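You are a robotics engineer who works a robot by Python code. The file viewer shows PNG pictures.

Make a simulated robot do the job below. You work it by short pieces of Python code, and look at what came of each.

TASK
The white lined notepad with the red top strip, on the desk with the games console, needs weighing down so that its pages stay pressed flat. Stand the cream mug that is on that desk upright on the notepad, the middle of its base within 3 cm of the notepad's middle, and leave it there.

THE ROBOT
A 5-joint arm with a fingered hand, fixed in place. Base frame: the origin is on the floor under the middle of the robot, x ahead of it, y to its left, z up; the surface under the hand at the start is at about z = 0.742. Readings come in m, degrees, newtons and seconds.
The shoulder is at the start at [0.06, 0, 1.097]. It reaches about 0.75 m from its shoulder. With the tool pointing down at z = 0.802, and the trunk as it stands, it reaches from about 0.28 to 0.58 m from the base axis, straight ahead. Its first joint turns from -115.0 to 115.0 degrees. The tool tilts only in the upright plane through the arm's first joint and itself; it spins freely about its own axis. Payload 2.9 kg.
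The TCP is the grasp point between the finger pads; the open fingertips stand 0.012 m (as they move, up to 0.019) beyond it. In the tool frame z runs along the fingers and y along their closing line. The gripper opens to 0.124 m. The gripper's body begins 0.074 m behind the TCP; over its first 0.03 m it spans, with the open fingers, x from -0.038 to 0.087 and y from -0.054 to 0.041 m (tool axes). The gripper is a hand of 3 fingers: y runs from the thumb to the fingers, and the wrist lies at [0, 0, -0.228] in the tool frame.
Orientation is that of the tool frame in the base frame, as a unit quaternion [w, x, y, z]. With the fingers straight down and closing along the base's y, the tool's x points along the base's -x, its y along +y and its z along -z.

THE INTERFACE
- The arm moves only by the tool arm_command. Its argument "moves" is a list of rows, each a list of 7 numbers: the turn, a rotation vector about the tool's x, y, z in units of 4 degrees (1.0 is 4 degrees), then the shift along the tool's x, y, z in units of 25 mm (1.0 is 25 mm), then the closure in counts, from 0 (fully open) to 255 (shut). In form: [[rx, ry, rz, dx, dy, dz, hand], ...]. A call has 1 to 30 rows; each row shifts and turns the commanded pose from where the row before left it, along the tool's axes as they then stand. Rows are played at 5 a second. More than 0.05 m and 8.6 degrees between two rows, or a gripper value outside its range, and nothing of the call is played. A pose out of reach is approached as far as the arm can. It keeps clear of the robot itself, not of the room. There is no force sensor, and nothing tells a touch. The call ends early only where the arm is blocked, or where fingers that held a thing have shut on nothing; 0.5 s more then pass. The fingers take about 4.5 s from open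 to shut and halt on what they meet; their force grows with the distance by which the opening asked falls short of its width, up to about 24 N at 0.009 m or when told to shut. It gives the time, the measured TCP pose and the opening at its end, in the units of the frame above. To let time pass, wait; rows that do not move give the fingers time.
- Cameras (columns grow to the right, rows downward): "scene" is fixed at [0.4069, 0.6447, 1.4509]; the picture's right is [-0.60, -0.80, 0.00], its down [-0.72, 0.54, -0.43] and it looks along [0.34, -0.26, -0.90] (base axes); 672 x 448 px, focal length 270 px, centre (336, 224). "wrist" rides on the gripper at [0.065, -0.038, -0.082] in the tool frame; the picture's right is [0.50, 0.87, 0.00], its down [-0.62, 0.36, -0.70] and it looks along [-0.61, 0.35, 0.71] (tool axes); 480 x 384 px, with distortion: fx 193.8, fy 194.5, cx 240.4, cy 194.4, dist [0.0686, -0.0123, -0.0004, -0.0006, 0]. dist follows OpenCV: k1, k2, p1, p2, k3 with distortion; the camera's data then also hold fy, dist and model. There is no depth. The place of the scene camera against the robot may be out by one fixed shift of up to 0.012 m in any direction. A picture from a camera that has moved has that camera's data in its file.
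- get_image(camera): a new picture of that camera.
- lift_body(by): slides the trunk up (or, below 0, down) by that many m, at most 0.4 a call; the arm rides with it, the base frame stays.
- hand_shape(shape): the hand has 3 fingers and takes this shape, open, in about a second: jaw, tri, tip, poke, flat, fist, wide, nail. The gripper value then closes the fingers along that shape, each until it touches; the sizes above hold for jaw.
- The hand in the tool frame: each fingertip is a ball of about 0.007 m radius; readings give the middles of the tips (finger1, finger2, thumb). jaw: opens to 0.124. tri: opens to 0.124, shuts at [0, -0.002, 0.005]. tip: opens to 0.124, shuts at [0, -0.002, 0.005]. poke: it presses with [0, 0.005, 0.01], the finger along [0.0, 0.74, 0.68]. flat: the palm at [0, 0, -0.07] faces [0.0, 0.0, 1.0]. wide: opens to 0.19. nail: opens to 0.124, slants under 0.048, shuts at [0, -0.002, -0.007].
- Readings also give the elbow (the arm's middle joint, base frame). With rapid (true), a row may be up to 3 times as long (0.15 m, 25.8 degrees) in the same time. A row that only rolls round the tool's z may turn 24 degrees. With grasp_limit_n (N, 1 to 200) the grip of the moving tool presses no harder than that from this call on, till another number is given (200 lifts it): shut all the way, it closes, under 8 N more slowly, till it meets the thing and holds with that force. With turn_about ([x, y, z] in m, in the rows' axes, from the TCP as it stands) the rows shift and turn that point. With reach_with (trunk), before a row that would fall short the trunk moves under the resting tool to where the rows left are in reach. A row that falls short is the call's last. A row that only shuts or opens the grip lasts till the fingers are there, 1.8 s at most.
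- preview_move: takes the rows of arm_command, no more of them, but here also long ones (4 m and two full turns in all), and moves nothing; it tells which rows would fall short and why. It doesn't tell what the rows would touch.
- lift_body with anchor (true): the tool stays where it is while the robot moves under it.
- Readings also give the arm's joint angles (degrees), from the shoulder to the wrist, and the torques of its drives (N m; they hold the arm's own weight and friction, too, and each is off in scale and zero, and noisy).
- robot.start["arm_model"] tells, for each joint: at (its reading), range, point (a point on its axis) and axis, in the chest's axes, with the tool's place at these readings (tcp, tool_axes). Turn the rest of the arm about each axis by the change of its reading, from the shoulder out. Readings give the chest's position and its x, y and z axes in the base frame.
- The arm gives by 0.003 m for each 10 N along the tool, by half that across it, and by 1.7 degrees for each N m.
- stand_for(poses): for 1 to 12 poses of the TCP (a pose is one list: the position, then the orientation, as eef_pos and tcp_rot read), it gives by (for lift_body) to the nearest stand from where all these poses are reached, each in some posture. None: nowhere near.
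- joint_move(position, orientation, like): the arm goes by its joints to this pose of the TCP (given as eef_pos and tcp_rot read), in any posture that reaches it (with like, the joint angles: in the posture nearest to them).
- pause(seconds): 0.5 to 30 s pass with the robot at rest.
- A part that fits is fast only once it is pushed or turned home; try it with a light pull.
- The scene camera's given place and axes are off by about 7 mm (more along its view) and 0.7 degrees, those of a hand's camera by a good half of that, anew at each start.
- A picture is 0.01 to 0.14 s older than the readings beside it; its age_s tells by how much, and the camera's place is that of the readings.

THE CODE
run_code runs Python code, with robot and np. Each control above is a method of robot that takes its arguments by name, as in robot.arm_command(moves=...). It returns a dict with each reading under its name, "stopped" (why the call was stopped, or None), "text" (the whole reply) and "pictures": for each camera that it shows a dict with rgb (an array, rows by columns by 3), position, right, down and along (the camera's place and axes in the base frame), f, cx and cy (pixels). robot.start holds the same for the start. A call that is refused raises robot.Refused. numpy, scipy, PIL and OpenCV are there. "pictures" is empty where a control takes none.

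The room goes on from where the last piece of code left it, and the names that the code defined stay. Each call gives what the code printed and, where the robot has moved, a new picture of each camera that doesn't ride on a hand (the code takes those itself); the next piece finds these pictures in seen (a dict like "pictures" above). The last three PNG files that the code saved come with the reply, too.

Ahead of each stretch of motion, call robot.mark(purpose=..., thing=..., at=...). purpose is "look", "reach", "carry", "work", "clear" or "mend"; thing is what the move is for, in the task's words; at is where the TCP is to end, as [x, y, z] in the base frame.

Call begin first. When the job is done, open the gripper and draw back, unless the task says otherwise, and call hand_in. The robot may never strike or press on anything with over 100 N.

Request:
begin()

```text
The code runs in /workdir/runs/start0.
time: 0.0
eef_pos: [0.3912, 0.0034, 0.9432]
tcp_rot: [-0.001, 0.001, 1.0, -0.002]
opening: 0.124
shape: jaw
fingertips: [[0.0594, 0.0342, 0.0041], [-0.0587, 0.0342, 0.005], [0.0003, -0.0688, 0.0052]]
joint angles: [-0.4, 29.4, 0.0, 115.6, 0.0, 35.0, -89.6]
joint torques: [0.11, -8.11, -0.13, -1.71, -0.04, -0.03, 0.09]
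elbow: [0.2321, 0.0015, 1.3373]
trunk travel left (down, up): [-0.638, 0.352]
chest position: [0.0003, 0.0008, 1.0979]
chest axes: [[1.0, 0.0004, -0.0005], [-0.0004, 1.0, -0.0011], [0.0005, 0.0011, 1.0]]
at 0 s; pictures: scene
```

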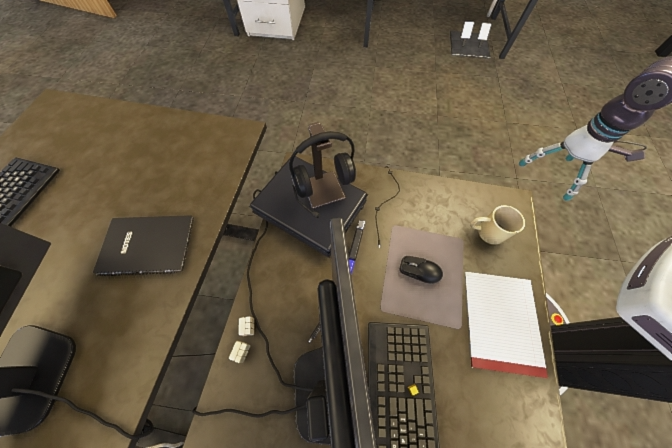

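```python
from PIL import Image
s=robot.start
for k,v in s.items():
    if k not in('pictures',): print(k, v)
sc=robot.get_image(camera='scene'); wr=robot.get_image(camera='wrist')
P=sc['pictures']['scene']; W=wr['pictures']['wrist']
print({k:v for k,v in P.items() if k!='rgb'}); print({k:v for k,v in W.items() if k!='rgb'})
Image.fromarray(P['rgb']).resize((1344,896),Image.LANCZOS).save('scene.png')
Image.fromarray(P['rgb']).crop((440,170,600,400)).resize((800,1150),Image.BICUBIC).save('crop.png')
Image.fromarray(W['rgb']).resize((960,768),Image.LANCZOS).save('wrist.png')
```

```text
stopped None
text time: 0.0
eef_pos: [0.3912, 0.0034, 0.9432]
tcp_rot: [-0.001, 0.001, 1.0, -0.002]
opening: 0.124
shape: jaw
fingertips: [[0.0594, 0.0342, 0.0041], [-0.0587, 0.0342, 0.005], [0.0003, -0.0688, 0.0052]]
joint angles: [-0.4, 29.4, 0.0, 115.6, 0.0, 35.0, -89.6]
joint torques: [0.11, -8.11, -0.13, -1.71, -0.04, -0.03, 0.09]
elbow: [0.2321, 0.0015, 1.3373]
trunk travel left (down, up): [-0.638, 0.352]
chest position: [0.0003, 0.0008, 1.0979]
chest axes: [[1.0, 0.0004, -0.0005], [-0.0004, 1.0, -0.0011], [0.0005, 0.0011, 1.0]]
time 0.0
eef_pos [0.3912, 0.0034, 0.9432]
tcp_rot [-0.001, 0.001, 1.0, -0.002]
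opening 0.124
shape jaw
fingertips [[0.0594, 0.0342, 0.0041], [-0.0587, 0.0342, 0.005], [0.0003, -0.0688, 0.0052]]
joint angles [-0.4, 29.4, 0.0, 115.6, 0.0, 35.0, -89.6]
joint torques [0.11, -8.11, -0.13, -1.71, -0.04, -0.03, 0.09]
elbow [0.2321, 0.0015, 1.3373]
trunk travel left (down, up) [-0.638, 0.352]
chest position [0.0003, 0.0008, 1.0979]
chest axes [[1.0, 0.0004, -0.0005], [-0.0004, 1.0, -0.0011], [0.0005, 0.0011, 1.0]]
arm_model {'at': [-0.42, 29.37, 0.0, 115.6, 0.0, 35.03, -89.6], 'range': [[-112.0, 112.0], [-18.0, 155.0], [0.0, 0.0], [2.0, 147.0], [0.0, 0.0], [-115.0, 115.0], [-172.0, 172.0]], 'point': [[0.0595, -0.0011, -0.0999], [0.0594, -0.0012, 0.0001], [0.1026, -0.001, 0.077], [0.2321, -0.0002, 0.2401], [0.3007, 0.0003, 0.1998], [0.389, 0.0011, 0.0739], [0.389, 0.0012, 0.0039]], 'axis': [[0.0005, 0.0011, -1.0], [-0.0074, 1.0, 0.0011], [0.0, 0.0, 0.0], [-0.0074, 1.0, 0.0011], [0.0, 0.0, 0.0], [-0.0074, 1.0, 0.0011], [0.0006, 0.0011, -1.0]], 'slides': [False, False, False, False, False, False, False], 'tcp': [0.3891, 0.0014, -0.1543], 'tool_axes': [[-1.0, -0.0004, -0.0006], [-0.0004, 1.0, 0.0011], [0.0006, 0.0011, -1.0]]}
{'position': array([0.4069, 0.6447, 1.4509]), 'right': array([-0.6038, -0.7972,  0.    ]), 'down': array([-0.7189,  0.5445, -0.4321]), 'along': array([ 0.3445, -0.2609, -0.9018]), 'f': 269.8, 'cx': 336.0, 'cy': 224.0, 'age_s': 0.076}
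{'position': array([ 0.3255, -0.034 ,  1.0242]), 'right': array([-0.5008,  0.8655, -0.0013]), 'down': array([0.6168, 0.3579, 0.701 ]), 'along': array([ 0.6072,  0.3502, -0.7131]), 'f': 193.8, 'cx': 240.4, 'cy': 194.4, 'fy': 194.5, 'dist': array([ 0.0686, -0.0123, -0.0004, -0.0006,  0.    ]), 'model': 'radial', 'age_s': 0.016}
at 0 s; pictures: scene.png, crop.png, wrist.png
```

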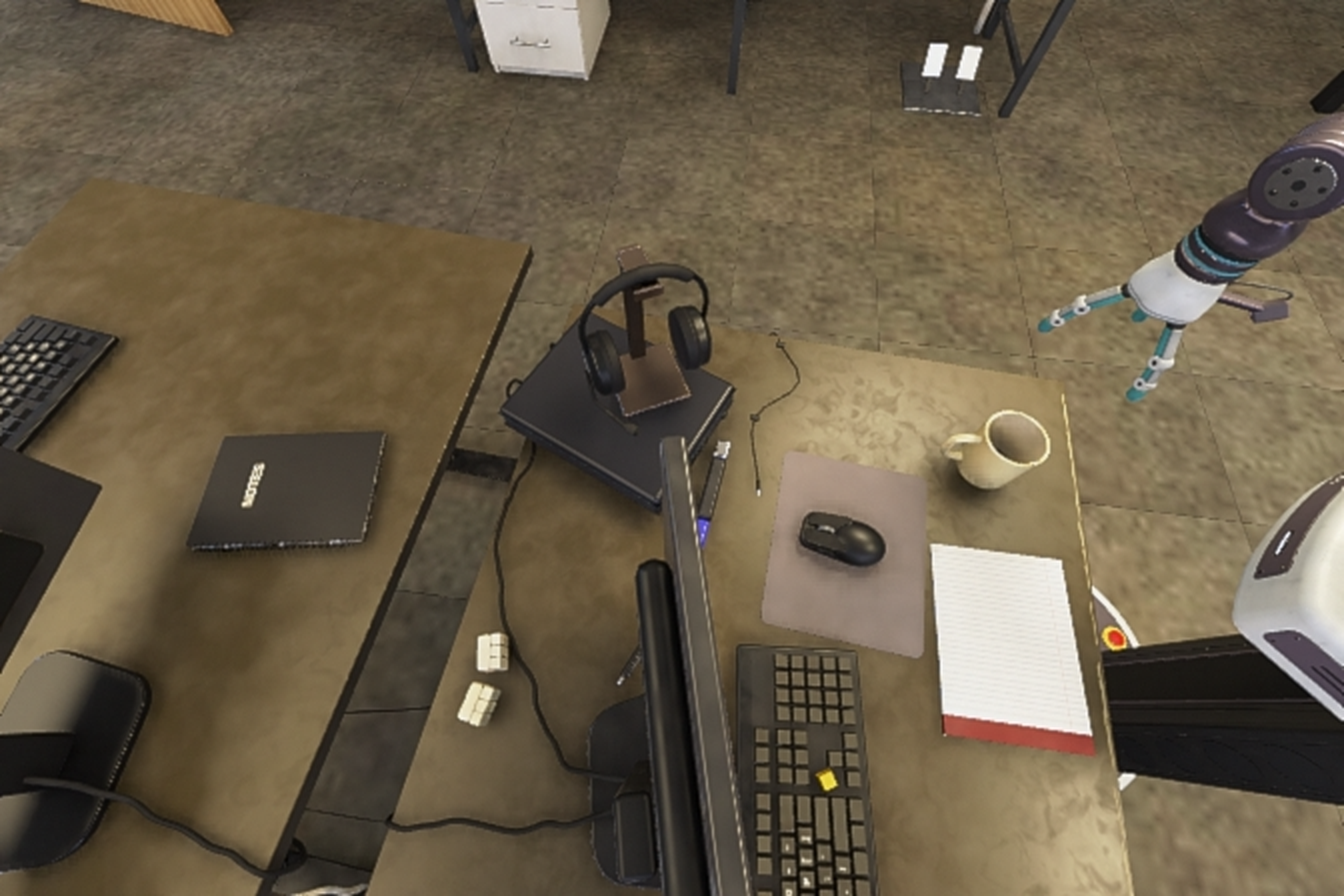

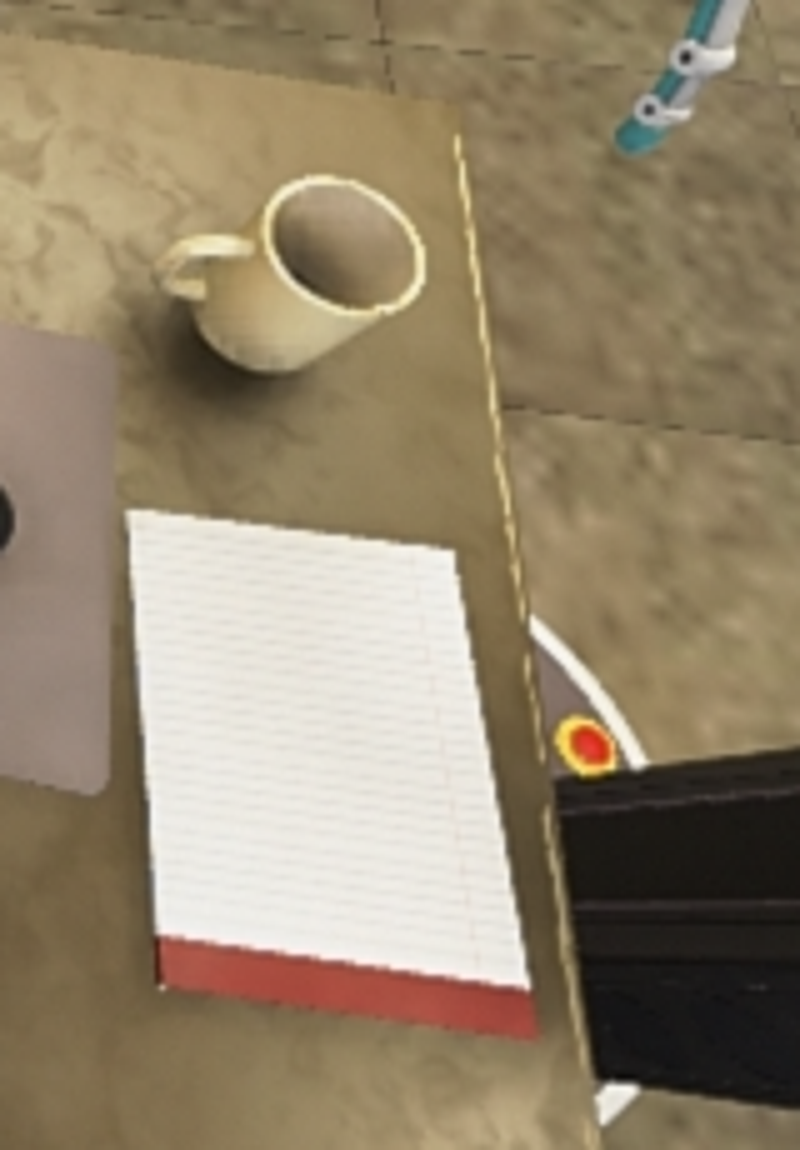

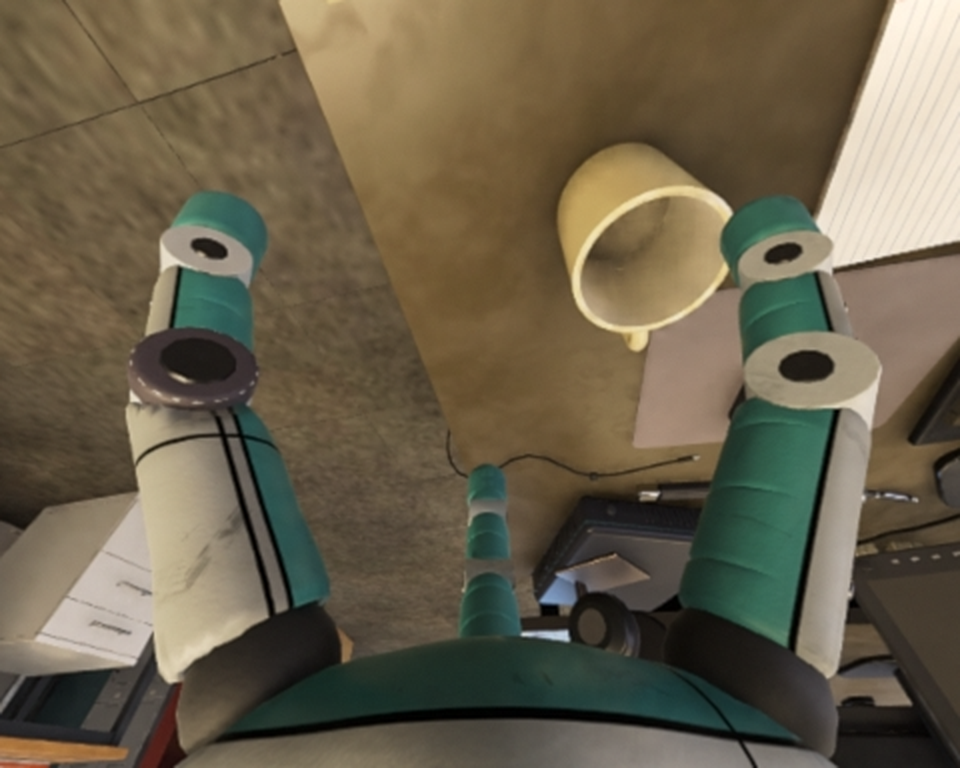

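```python
import cv2
from scipy.optimize import least_squares
from scipy.spatial.transform import Rotation as R
def ray(C,u,v):
    if 'dist' in C:
        K=np.array([[C['f'],0,C['cx']],[0,C['fy'],C['cy']],[0,0,1]])
        x,y=cv2.undistortPoints(np.array([[[u,v]]],float),K,np.array(C['dist']))[0,0]
    else: x,y=(u-C['cx'])/C['f'],(v-C['cy'])/C['f']
    return C['right']*x+C['down']*y+C['along']
def onz(C,u,v,z):
    d=ray(C,u,v); return C['position']+d*(z-C['position'][2])/d[2]
def proj(C,X):
    X=np.atleast_2d(X)-C['position']
    c=np.stack([X@C['right'],X@C['down'],X@C['along']],1)
    if 'dist' in C:
        K=np.array([[C['f'],0,C['cx']],[0,C['fy'],C['cy']],[0,0,1]])
        return cv2.projectPoints(c,np.zeros(3),np.zeros(3),K,np.array(C['dist']))[0][:,0]
    return np.stack([C['cx']+C['f']*c[:,0]/c[:,2],C['cy']+C['f']*c[:,1]/c[:,2]],1)
cc=lambda x,y:(440+x/5,170+y/5)
for z in (0.742,0.752):
    cs=np.array([onz(P,*cc(*p),z) for p in [(127,510),(455,550),(538,1040),(162,988)]])
    print(cs.round(4),cs.mean(0),[np.linalg.norm(cs[i]-cs[i-1]).round(3) for i in range(4)])
Image.fromarray(P['rgb']).crop((460,195,540,255)).resize((1120,840),Image.BICUBIC).save('crop.png')
Image.fromarray(W['rgb']).crop((265,60,385,190)).resize((960,1040),Image.BICUBIC).save('crop2.png')
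for z in (0.82,0.84,0.86):
    print(z,onz(P,*cc(343,245),z),onz(W,328,130,z))
```

```text
[[0.354  0.2489 0.742 ]
 [0.2345 0.127  0.742 ]
 [0.0739 0.2896 0.742 ]
 [0.1918 0.4104 0.742 ]] [0.21357438 0.26896581 0.742     ] [np.float64(0.229), np.float64(0.171), np.float64(0.228), np.float64(0.169)]
[[0.3548 0.2545 0.752 ]
 [0.2369 0.1343 0.752 ]
 [0.0786 0.2946 0.752 ]
 [0.1949 0.4137 0.752 ]] [0.2163015  0.27426605 0.752     ] [np.float64(0.226), np.float64(0.168), np.float64(0.225), np.float64(0.166)]
0.82 [0.38681942 0.09342634 0.82      ] [0.36558067 0.10005224 0.82      ]
0.84 [0.38745599 0.11090212 0.84      ] [0.36165504 0.08692274 0.84      ]
0.86 [0.38809256 0.12837791 0.86      ] [0.35772941 0.07379323 0.86      ]
at 0 s; pictures: crop.png, crop2.png
```

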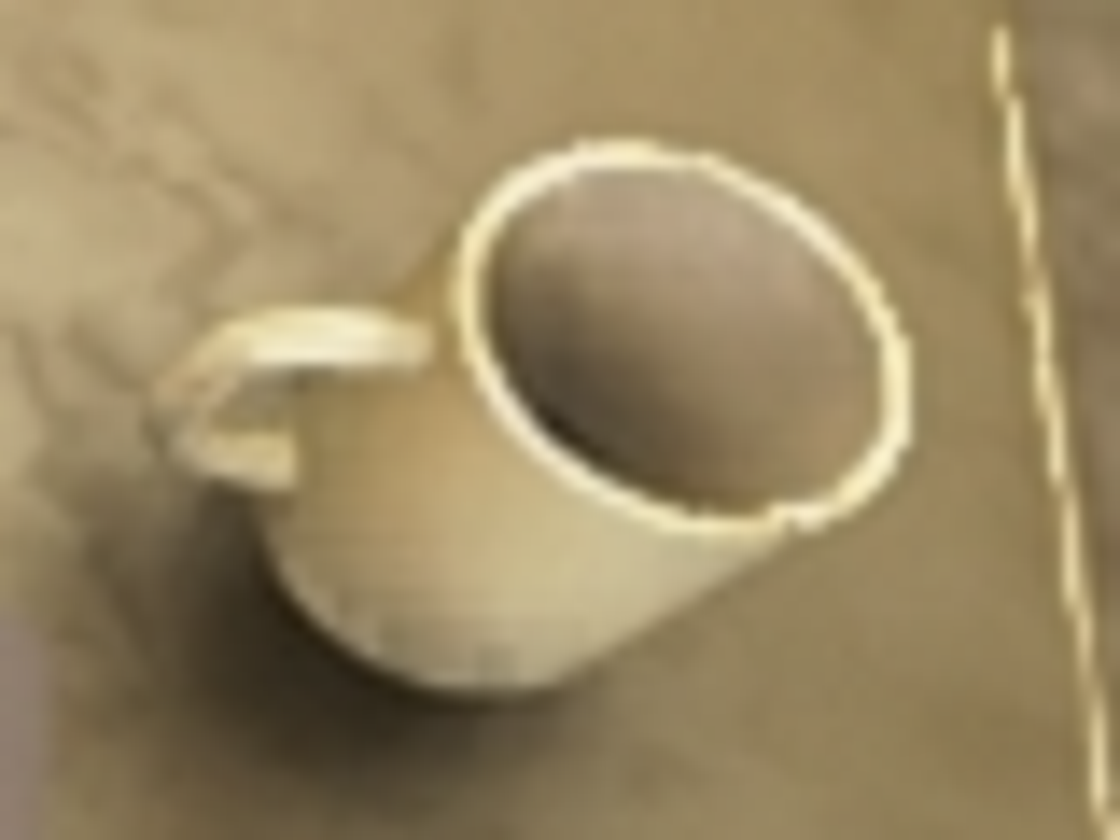

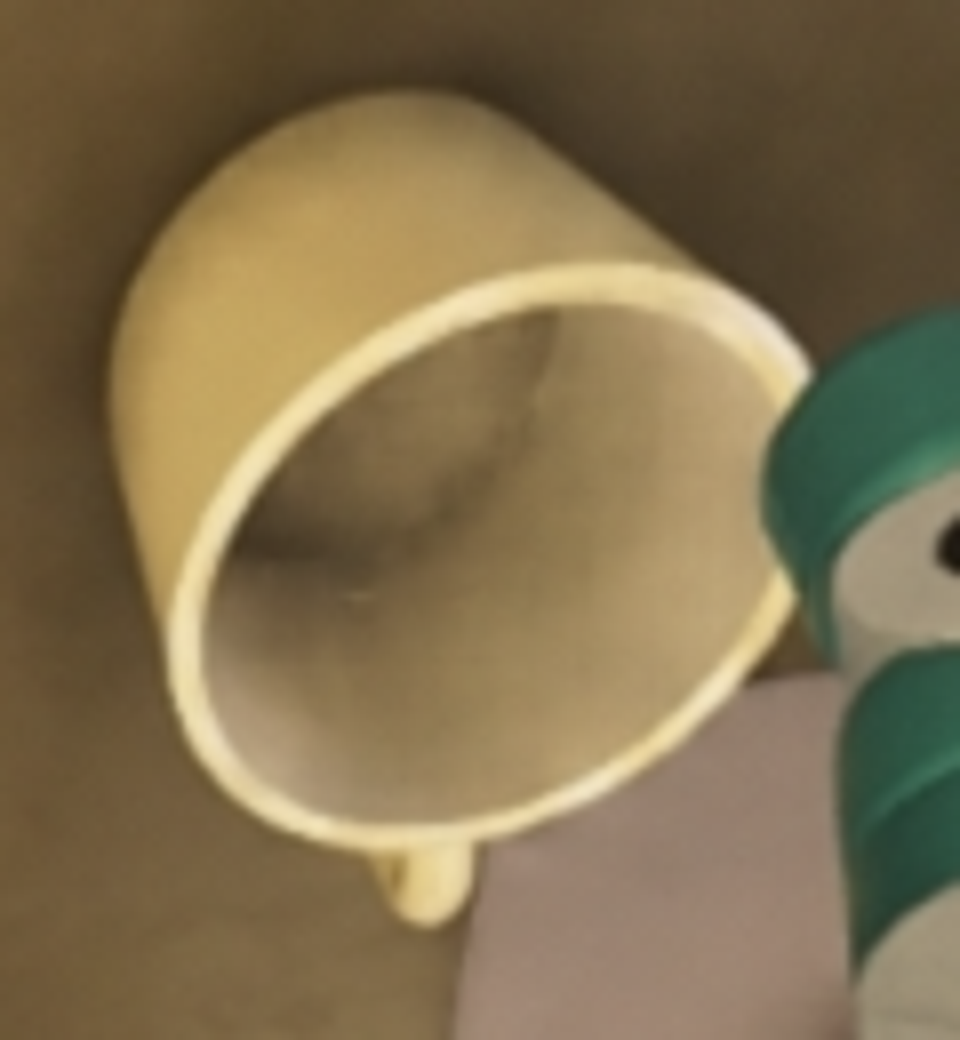

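```python
sp=lambda x,y:(460+x/14-0.5,195+y/14-0.5)
wp=lambda x,y:(265+x/8-0.5,60+y/8-0.5)
rimS=[sp(*p) for p in [(620,141),(710,157),(800,202),(870,275),(912,380),(890,470),(820,528),(715,537),(620,518),(530,460),(470,380),(455,290),(480,210),(540,163)]]
rimW=[wp(*p) for p in [(600,262),(700,275),(780,327),(795,612),(740,690),(640,772),(520,830),(380,850),(280,825),(200,750),(168,650),(190,555),(250,445),(340,360),(450,296),(520,271)]]
def fitc(pts):
    A=np.c_[2*pts[:,:2],np.ones(len(pts))];b=(pts[:,:2]**2).sum(1);x=np.linalg.lstsq(A,b,rcond=None)[0]
    r=np.sqrt(x[2]+x[0]**2+x[1]**2);return x[:2].round(4),round(r,4),round(np.std(np.linalg.norm(pts[:,:2]-x[:2],axis=1)),5)
for z in (0.82,0.83,0.84,0.85,0.86):
    print(z,fitc(np.array([onz(P,*p,z) for p in rimS])),fitc(np.array([onz(W,*p,z) for p in rimW])))
def Rm(q): return R.from_quat([q[1],q[2],q[3],q[0]]).as_matrix()
tips=np.array(s['eef_pos'])+np.array(s['fingertips'])@Rm(s['tcp_rot']).T
print(tips,proj(P,tips),proj(W,tips))
im=cv2.resize(P['rgb'][120:220,500:660],None,fx=8,fy=8,interpolation=cv2.INTER_CUBIC)
for u,v in proj(P,tips): cv2.circle(im,(int((u+.5-500)*8),int((v+.5-120)*8)),5,(255,0,0),-1)
Image.fromarray(im).save('crop.png')
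Image.fromarray(W['rgb']).crop((200,0,480,300)).resize((1120,1200),Image.BICUBIC).save('crop2.png')
Image.fromarray(P['rgb']).crop((350,150,560,390)).resize((1050,1200),Image.BICUBIC).save('crop3.png')
```

```text
0.82 (array([0.3883, 0.0937]), np.float64(0.0417), np.float64(0.00064)) (array([0.3708, 0.1014]), np.float64(0.0427), np.float64(0.00028))
0.83 (array([0.3886, 0.1024]), np.float64(0.0411), np.float64(0.00063)) (array([0.3686, 0.0948]), np.float64(0.0406), np.float64(0.00026))
0.84 (array([0.3889, 0.1111]), np.float64(0.0404), np.float64(0.00062)) (array([0.3664, 0.0881]), np.float64(0.0385), np.float64(0.00025))
0.85 (array([0.3892, 0.1199]), np.float64(0.0397), np.float64(0.00061)) (array([0.3641, 0.0815]), np.float64(0.0364), np.float64(0.00024))
0.86 (array([0.3895, 0.1286]), np.float64(0.0391), np.float64(0.0006)) (array([0.3619, 0.0749]), np.float64(0.0344), np.float64(0.00022))
[[ 0.33186028  0.0377023   0.93908174]
 [ 0.44995801  0.03746203  0.93794602]
 [ 0.39075226 -0.0654195   0.93827599]] [[576.34147481 198.83647832]
 [530.37657707 164.61751009]
 [578.0067313  159.47131019]] [[372.05136729 126.93838897]
 [239.95272712 244.85877271]
 [106.88407438 124.3642181 ]]
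at 0 s; pictures: crop.png, crop2.png, crop3.png
```

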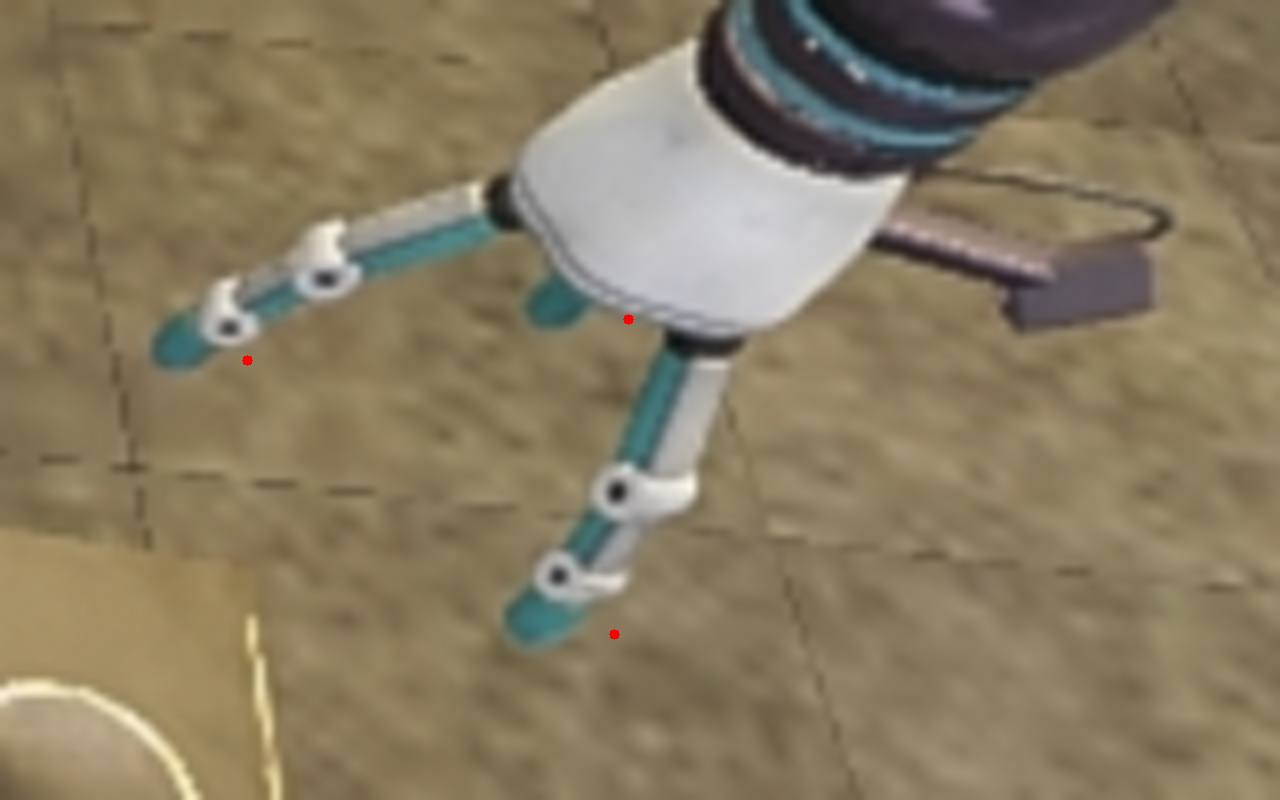

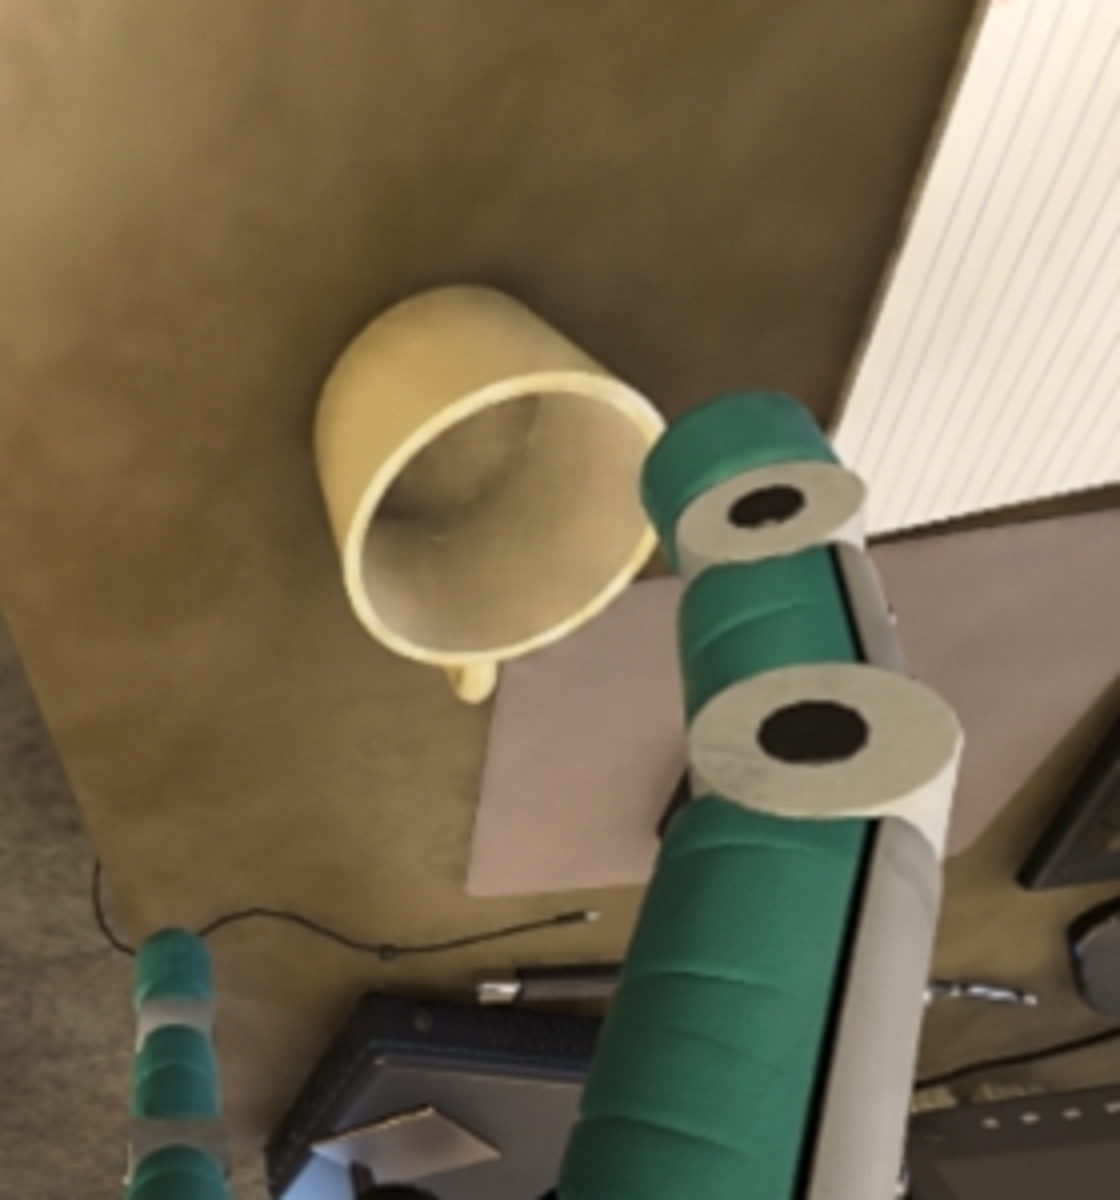

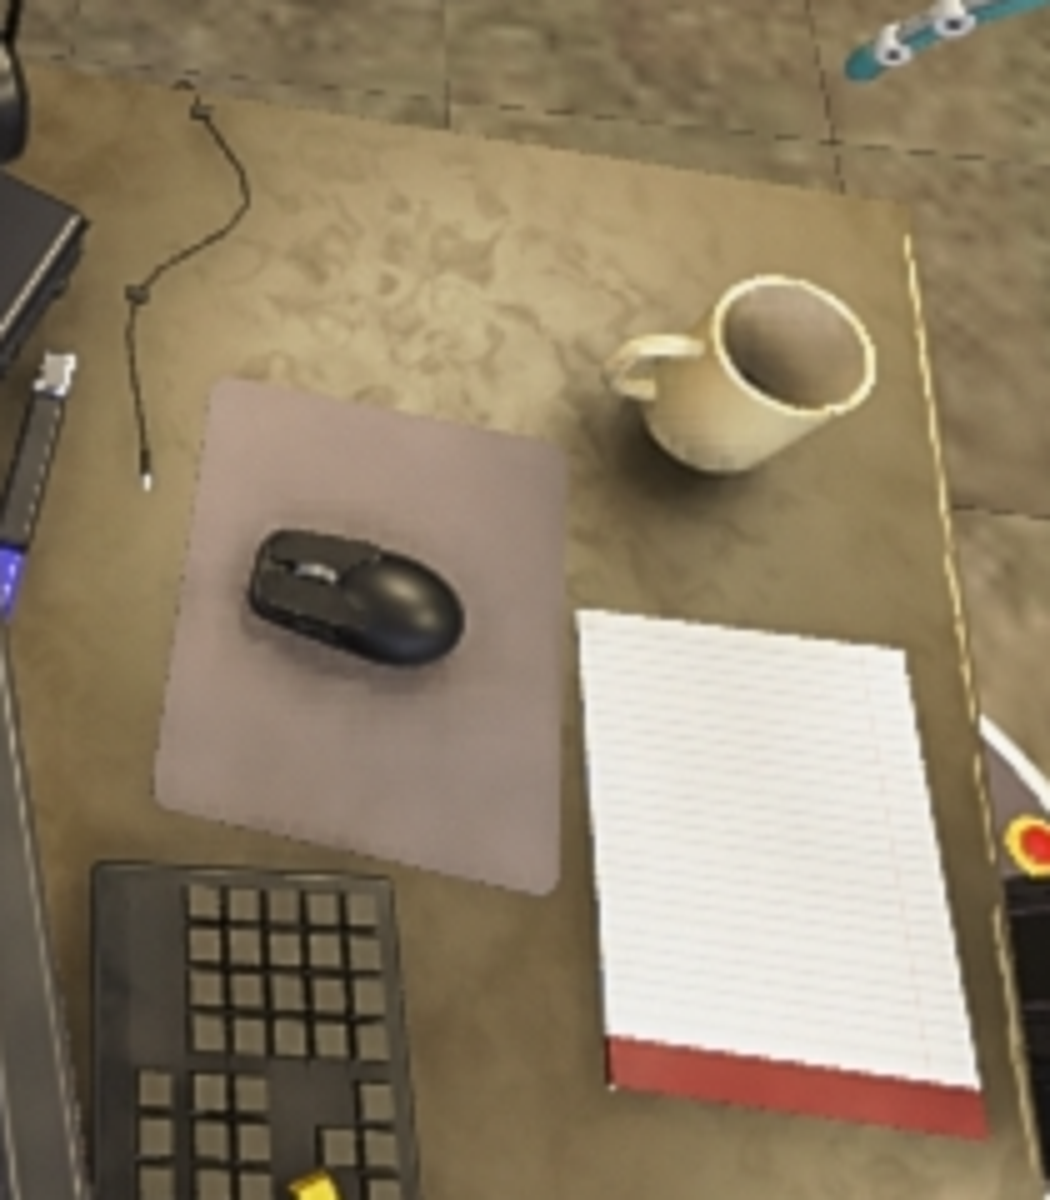

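```python
def adj(C,p):
    D=dict(C); M=np.stack([C['right'],C['down'],C['along']],1)
    M2=M@R.from_rotvec(p[3:6]).as_matrix()
    D['position']=C['position']+M@p[:3]; D['right'],D['down'],D['along']=M2.T; return D
t8=lambda x,y:(500+x/8-.5,120+y/8-.5)
s5=lambda x,y:(350+x/5-.5,150+y/5-.5)
w4=lambda x,y:(200+x/4-.5,y/4-.5)
tipS=np.array([t8(531,622),t8(176,348),t8(551,305)])
shared=[(s5(137,294),w4(387,952),0.745),(s5(147,483),w4(594,915),0.745),(s5(216,376),w4(467,896),0.745)]
padS=np.array([s5(577,610),s5(905,650),s5(988,1140),s5(612,1088)])
padW_e01=[w4(988,0),w4(910,222),w4(838,425)]
padW_e03=[w4(870,537),w4(1115,484)]
edgeS=[s5(300,107),s5(600,157),s5(800,188)]
edgeW=[w4(5,615),w4(90,840),(145,15)]
def padc(x):
    cx,cy,th,a,b,z=x; e1=np.array([np.cos(th),np.sin(th),0]);e2=np.array([-np.sin(th),np.cos(th),0]);c=np.array([cx,cy,z])
    return np.array([c+a/2*e1-b/2*e2,c-a/2*e1-b/2*e2,c-a/2*e1+b/2*e2,c+a/2*e1+b/2*e2])
def ld(p,a,b):
    d=(b-a)[:2]/np.linalg.norm((b-a)[:2]); q=(p-a)[:2]; return d[0]*q[1]-d[1]*q[0]
def res(x):
    Pc=adj(P,x[:6]);Wc=adj(W,x[6:12]); mx,my,mz,mr=x[12:16]
    r=list(x[:3]/0.009)+list(x[3:6]/np.radians(.5))+list(x[6:9]/0.003)+list(x[9:12]/np.radians(.3))
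    r+=list(((proj(Pc,tips)-tipS)/0.6).ravel())
    r+=[(np.linalg.norm(onz(Pc,*p,mz)[:2]-[mx,my])-mr-0.0007)/0.0015 for p in rimS]
    r+=[(np.linalg.norm(onz(Wc,*p,mz)[:2]-[mx,my])-mr)/0.0007 for p in rimW]
    for a,b,z in shared: r+=list((proj(Wc,onz(Pc,*a,z))[0]-b)/0.9)
    pc=padc(x[16:22]); r+=list(((proj(Pc,pc)-padS)/0.5).ravel())
    r+=[ld(onz(Wc,*p,x[21]),pc[0],pc[1])/0.001 for p in padW_e01]+[ld(onz(Wc,*p,x[21]),pc[0],pc[3])/0.001 for p in padW_e03]
    r+=[(x[21]-0.750)/0.005]
    ea,eb=onz(Pc,*edgeS[0],.742),onz(Pc,*edgeS[2],.742)
    r+=[ld(onz(Wc,*p,.742),ea,eb)/0.003 for p in edgeW]
    return np.array(r)
x0=np.r_[np.zeros(12),.37,.095,.83,.04,.2,.27,np.radians(45),.168,.226,.75]
o=least_squares(res,x0,x_scale=0.01); X=o.x
sd=np.sqrt(np.diag(np.linalg.inv(o.jac.T@o.jac)))
print(X.round(4),sd.round(4),o.fun.round(1),sep='\n')
Pc=adj(P,X[:6]);Wc=adj(W,X[6:12])
for z in (.80,.81,.82): print('handle',onz(Pc,*sp(250,340),z),onz(Pc,*sp(425,345),z),onz(Wc,*wp(430,915),z))
def circ(c,r,z): 
    t=np.linspace(0,2*np.pi,60);return np.c_[c[0]+r*np.cos(t),c[1]+r*np.sin(t),np.full(60,z)]
def ov(C,box,k,curves,name):
    im=cv2.resize(C['rgb'][box[1]:box[3],box[0]:box[2]],None,fx=k,fy=k,interpolation=cv2.INTER_CUBIC)
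    for c in curves:
        p=((proj(C,c)+.5-box[:2])*k).astype(np.int32); cv2.polylines(im,[p],True,(255,0,0),1)
    Image.fromarray(im).save(name)
cur=[circ(X[12:14],X[15],X[14]),circ(X[12:14],X[15],.742),padc(X[16:22])]
ov(Pc,(460,195,540,255),12,cur,'crop.png');ov(Wc,(265,60,385,190),7,cur,'crop2.png')
```

```text
[ 1.010e-02 -7.000e-04 -5.100e-03 -7.100e-03  7.900e-03  4.000e-03
 -3.600e-03  1.800e-03 -7.000e-04  1.100e-03 -2.300e-03 -3.200e-03
  3.713e-01  9.160e-02  8.308e-01  4.070e-02  1.995e-01  2.637e-01
  7.850e-01  1.705e-01  2.290e-01  7.495e-01]
[0.0052 0.0042 0.0057 0.0053 0.0059 0.0045 0.0019 0.0019 0.0016 0.0039
 0.0043 0.0045 0.0011 0.0019 0.0012 0.0004 0.002  0.0029 0.0062 0.0018
 0.0018 0.0017]
[ 1.1 -0.1 -0.6 -0.8  0.9  0.5 -1.2  0.6 -0.2  0.2 -0.4 -0.6  0.4 -0.9
 -0.  -0.  -0.1  0.3  0.5  0.3  0.4 -0.1 -0.1 -0.5 -0.5 -0.9  0.2  0.6
  0.6 -0.3 -0.2 -0.3 -0.1  0.  -0.3  0.5  0.7 -0.2 -0.3 -0.3 -0.3 -0.5
  0.7 -0.1  0.3 -0.1 -0.1  0.2 -0.1  0.3 -0.3 -0.1 -0.4  0.2 -0.5 -0.9
 -0.9 -0.3  0.7  0.5 -0.4 -0.6  0.1  0.3  0.6 -0.3 -0.5 -0.1 -0.3  0.5
 -0.2]
handle [0.42106797 0.13171431 0.8       ] [0.3996553  0.10547916 0.8       ] [0.42649488 0.15062444 0.8       ]
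handle [0.42074015 0.13942742 0.81      ] [0.39965401 0.11359233 0.81      ] [0.42213348 0.14233454 0.81      ]
handle [0.42041233 0.14714052 0.82      ] [0.39965271 0.1217055  0.82      ] [0.41777207 0.13404465 0.82      ]
at 0 s; pictures: crop.png, crop2.png
```

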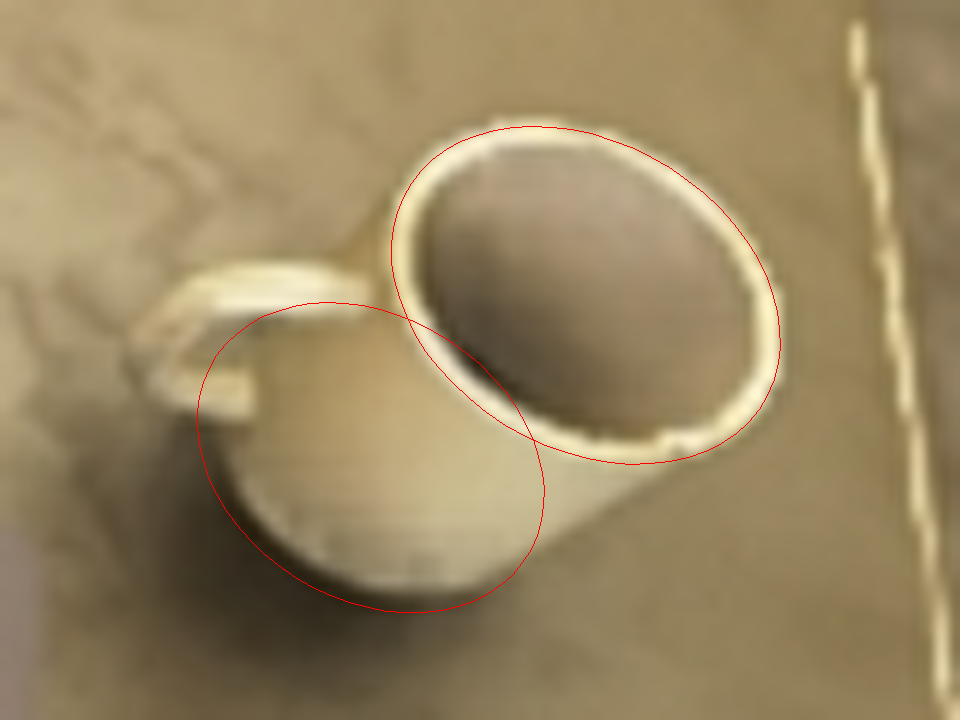

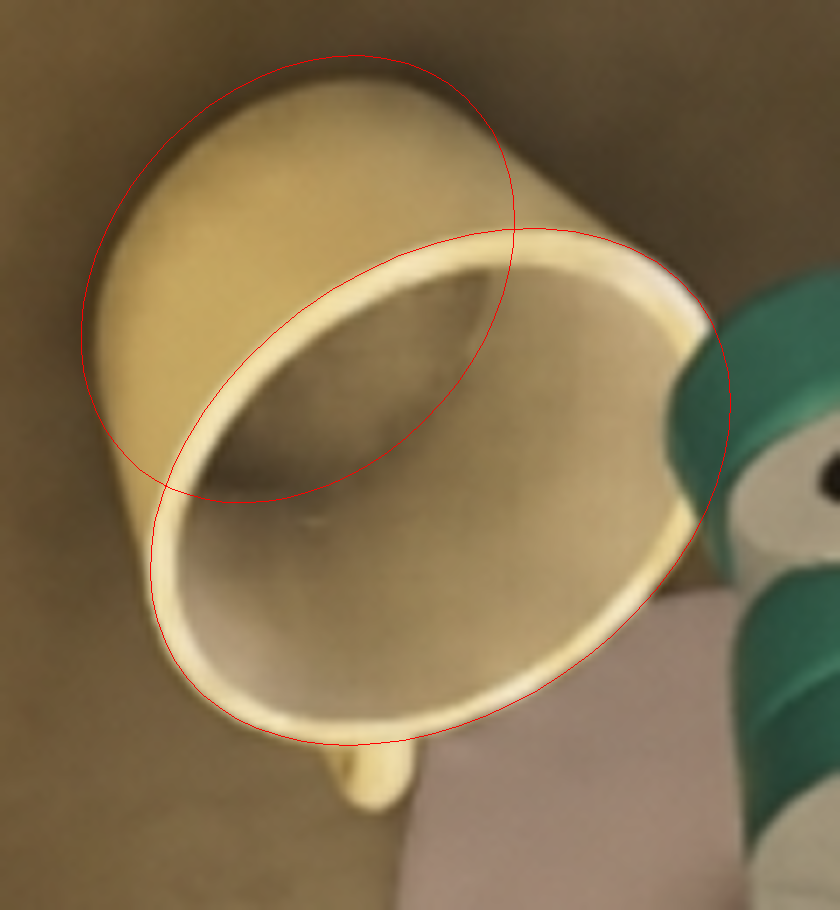

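```python
R0=Rm(s['tcp_rot']);p0=np.array(s['eef_pos'])
def onplane(C,uv,ang):
    e=R0@np.array([np.cos(ang),np.sin(ang),0]); n=R0@np.array([-np.sin(ang),np.cos(ang),0])
    d=ray(C,*uv); t=((p0-C['position'])@n)/(d@n); q=C['position']+t*d-p0
    return round(q@e,4),round(q@R0[:,2],4)
print([onplane(Pc,t8(*p),np.radians(150)) for p in [(505,200),(323,258),(225,308),(176,348)]])
print([onplane(Pc,t8(*p),np.radians(30)) for p in [(705,340),(645,490),(582,575),(531,622)]])
from scipy.spatial.transform import Slerp
Rdown=np.diag([-1.,1,-1])
def Ry(deg): return R.from_euler('z',deg,degrees=True).as_matrix()@Rdown
def rows_for(p,Rr,path):
    rows=[]
    for q,Q,g in path:
        rv=R.from_matrix(Rr.T@Q).as_rotvec(degrees=True)/4; d=Rr.T@(np.array(q)-p)/0.025
        rows.append([*map(float,rv),*map(float,d),float(g)]); p=np.array(q);Rr=Q
    return rows
mug=X[12:14].copy(); pad=X[16:18].copy()
ss=lambda t:t*t*(3-2*t)
N=10
path=[]
for i in range(1,N+1):
    t=i/N; a=ss(t)
    path.append((np.r_[p0[:2]+(mug-p0[:2])*a,p0[2]+(0.872-p0[2])*ss(t)**1.6],Ry(-44*a),0))
rows=rows_for(p0,R0,path)
print(np.round(rows,2))
print(robot.preview_move(moves=rows)['text'])
def quat(M): q=R.from_matrix(M).as_quat();return [float(q[3]),*map(float,q[:3])]
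print(robot.stand_for(poses=[[*map(float,mug),0.805,*quat(Ry(-44))],[*map(float,pad),0.81,*quat(Ry(-44))],[*map(float,pad),0.93,*quat(Ry(-44))],[0.285,0.18,0.87,*quat(Ry(-44))]])['text'])
```

```text
[(np.float64(0.0321), np.float64(-0.074)), (np.float64(0.0558), np.float64(-0.0404)), (np.float64(0.0657), np.float64(-0.0142)), (np.float64(0.0678), np.float64(0.0052))]
[(np.float64(0.0337), np.float64(-0.0744)), (np.float64(0.0569), np.float64(-0.0415)), (np.float64(0.0663), np.float64(-0.0147)), (np.float64(0.0693), np.float64(0.0051))]
[[-0.06 -0.03  0.28  0.02  0.1   0.01  0.  ]
 [ 0.    0.    0.84  0.07  0.27  0.07  0.  ]
 [ 0.    0.    1.23  0.12  0.39  0.17  0.  ]
 [ 0.    0.    1.5   0.19  0.46  0.29  0.  ]
 [ 0.    0.    1.63  0.25  0.47  0.4   0.  ]
 [ 0.    0.    1.63  0.3   0.44  0.48  0.  ]
 [ 0.    0.    1.5   0.32  0.37  0.51  0.  ]
 [ 0.    0.    1.23  0.3   0.28  0.46  0.  ]
 [ 0.    0.    0.84  0.22  0.17  0.33  0.  ]
 [ 0.    0.    0.31  0.08  0.06  0.13  0.  ]]
every row is in reach
fingertips at the last pose, as now bent (base frame): [[0.351, 0.156, 0.867], [0.436, 0.075, 0.867], [0.322, 0.041, 0.867]]
by: 0.0
at 0 s; pictures: scene
```

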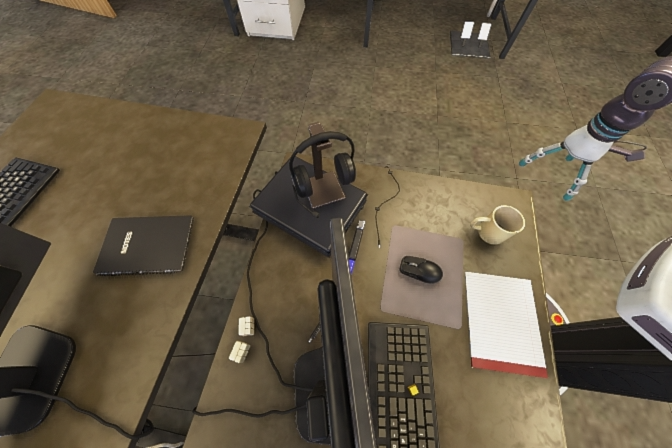

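```python
N=15; zg=0.809
path=[]
for i in range(1,N+1):
    t=i/N; a=ss(min(1,t/0.62))
    path.append((np.r_[p0[:2]+(mug-p0[:2])*a,p0[2]+(zg-p0[2])*ss(t)**1.5],Ry(-45*a),0))
print(np.round([p[0] for p in path],3))
rows=rows_for(p0,R0,path)
pv=robot.preview_move(moves=rows)['text'];print(pv)
assert 'every row is in reach' in pv
robot.mark(purpose='reach',thing='cream mug',at=[*map(float,mug),zg])
r=robot.arm_command(moves=rows);print(r['text'])
W1=robot.get_image(camera='wrist')['pictures']['wrist'];P1=robot.get_image(camera='scene')['pictures']['scene']
ov(adj(W1,X[6:12]),(0,0,480,384),2,cur[:1],'wrist.png');ov(adj(P1,X[:6]),(440,140,600,280),6,cur[:1],'crop.png')
```

```text
[[0.391 0.006 0.943]
 [0.389 0.014 0.942]
 [0.386 0.025 0.939]
 [0.383 0.038 0.933]
 [0.38  0.052 0.925]
 [0.377 0.066 0.915]
 [0.374 0.078 0.903]
 [0.372 0.087 0.888]
 [0.371 0.091 0.873]
 [0.371 0.092 0.858]
 [0.371 0.092 0.843]
 [0.371 0.092 0.829]
 [0.371 0.092 0.819]
 [0.371 0.092 0.812]
 [0.371 0.092 0.809]]
every row is in reach
fingertips at the last pose, as now bent (base frame): [[0.352, 0.157, 0.804], [0.436, 0.074, 0.804], [0.321, 0.042, 0.804]]
time: 3.9
eef_pos: [0.3694, 0.0911, 0.8089]
tcp_rot: [0.001, 0.381, 0.924, 0.0]
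opening: 0.124
shape: jaw
fingertips: [[0.0594, 0.0342, 0.0041], [-0.0587, 0.0342, 0.005], [0.0003, -0.0688, 0.0052]]
joint angles: [-16.2, 51.4, 0.0, 118.7, 0.0, 9.9, -28.9]
joint torques: [0.33, -9.83, -0.02, -0.4, -0.04, -0.09, 0.07]
elbow: [0.3004, 0.07, 1.256]
joints allow a turn about the tool's z of: [200.0, -140.0]
trunk travel left (down, up): [-0.638, 0.352]
chest position: [0.0005, 0.0013, 1.0979]
chest axes: [[1.0, 0.0, -0.0007], [0.0, 1.0, -0.0016], [0.0007, 0.0016, 1.0]]
at 4 s; pictures: scene, wrist.png, crop.png
```

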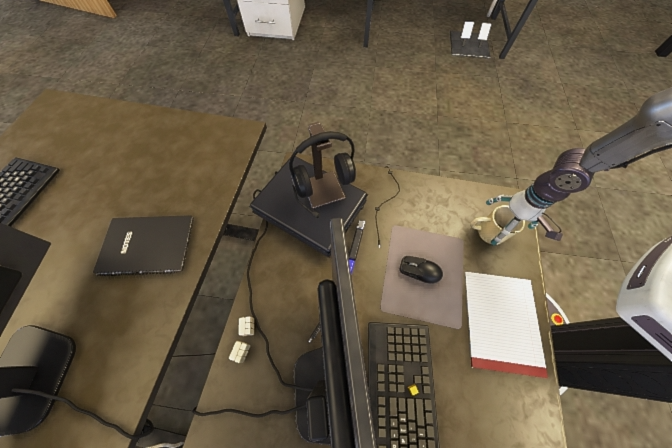

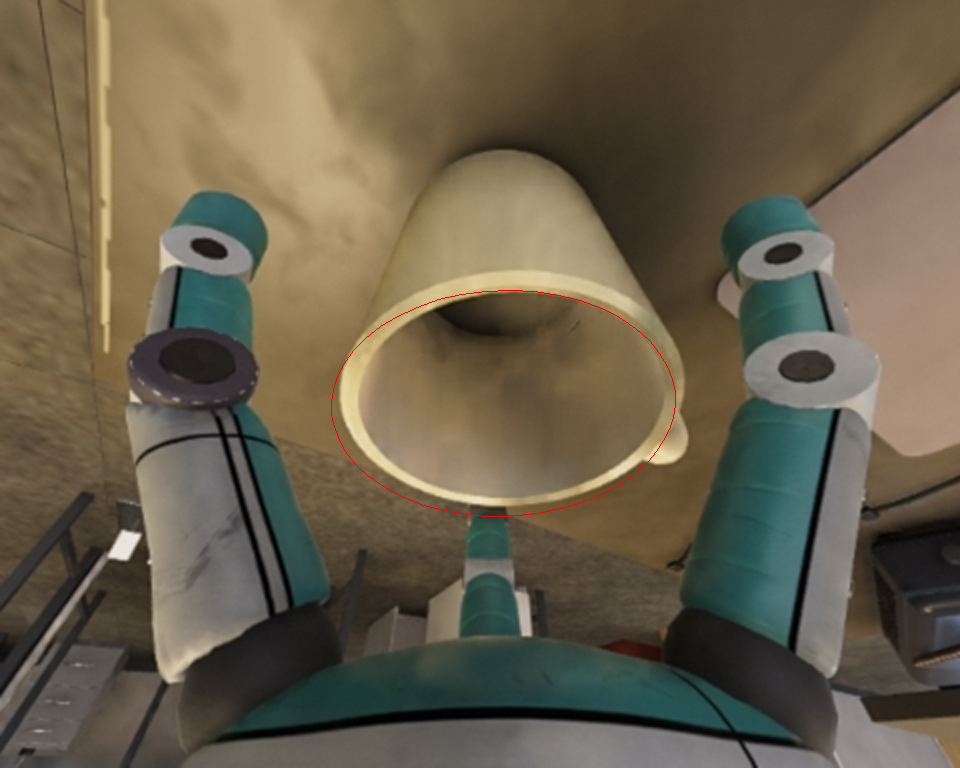

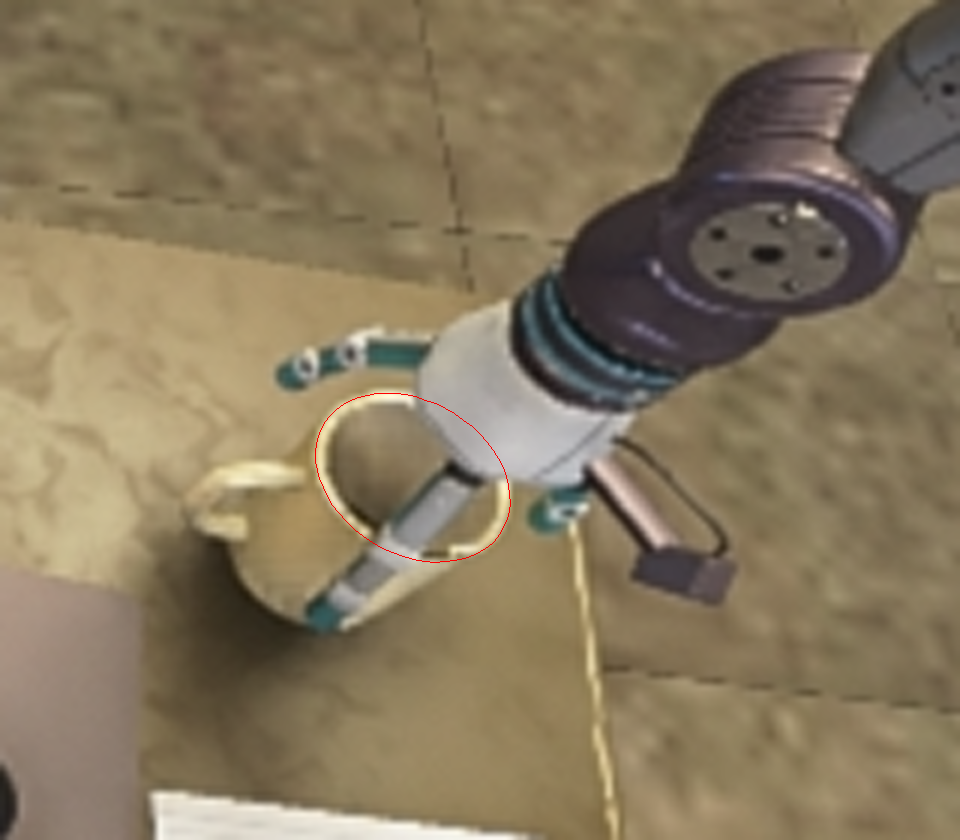

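```python
w2=lambda x,y:(x/2-.5,y/2-.5)
rimW1=[w2(*p) for p in [(512,270),(440,283),(380,319),(340,390),(362,447),(420,488),(500,506),(580,496),(650,456),(684,385),(650,318),(590,282)]]
tips1=np.array(r['eef_pos'])+np.array(r['fingertips'])@Rm(r['tcp_rot']).T
c6=lambda x,y:(440+x/6-.5,140+y/6-.5)
tipS1=np.array([c6(322,614),c6(292,374),c6(546,517)])
def res2(x):
    Pc=adj(P,x[:6]);Wc1=adj(W1,x[6:12]); mx,my,mz,mr=x[12:16]
    return np.r_[res(x),[(np.linalg.norm(onz(Wc1,*p,mz)[:2]-[mx,my])-mr)/0.0007 for p in rimW1],((proj(Pc,tips1)-tipS1)/0.6).ravel()]
o=least_squares(res2,X,x_scale=0.01); X2=o.x
print(X2.round(4),np.sqrt(np.diag(np.linalg.inv(o.jac.T@o.jac))).round(4),o.fun.round(1),sep='\n')
cur=[circ(X2[12:14],X2[15],X2[14]),circ(X2[12:14],X2[15]-.004,.744),padc(X2[16:22])]
ov(adj(W1,X2[6:12]),(120,50,400,300),4,cur[:2],'wrist.png')
```

```text
[ 5.400e-03  1.300e-03 -1.310e-02 -6.300e-03  5.700e-03  4.400e-03
 -2.800e-03  4.900e-03 -2.900e-03  3.000e-03 -8.000e-04 -4.000e-03
  3.716e-01  9.490e-02  8.309e-01  4.130e-02  1.980e-01  2.685e-01
  7.851e-01  1.715e-01  2.307e-01  7.494e-01]
[0.0043 0.004  0.0039 0.0045 0.0055 0.0038 0.0011 0.001  0.0009 0.003
 0.0035 0.0036 0.0007 0.0008 0.0009 0.0002 0.0014 0.0015 0.0057 0.0016
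 0.0015 0.0014]
[ 0.6  0.1 -1.5 -0.7  0.6  0.5 -0.9  1.6 -1.   0.6 -0.2 -0.8  0.4 -1.7
  0.8 -0.1 -0.   0.2  0.3  0.2  0.4 -0.  -0.1 -0.5 -0.5 -1.   0.   0.3
  0.2 -0.8 -0.7 -0.6 -0.1  0.  -0.3  0.5  0.8 -0.1 -0.2 -0.1 -0.1 -0.3
  1.   0.1  0.5 -0.  -0.   0.2 -0.1  0.4 -0.4 -0.1 -0.4  0.1 -0.3 -0.7
 -0.9 -0.2  0.7  0.5 -0.3 -0.6  0.1  0.2  0.5 -0.2 -0.4 -0.1  0.1  0.7
  0.4  0.4  0.5  0.   0.5 -0.7 -1.5  0.   1.2  0.3 -0.3 -0.9 -0.1  0.9
 -0.3  0.6  1.6 -1.   0.7]
at 4 s; pictures: wrist.png
```

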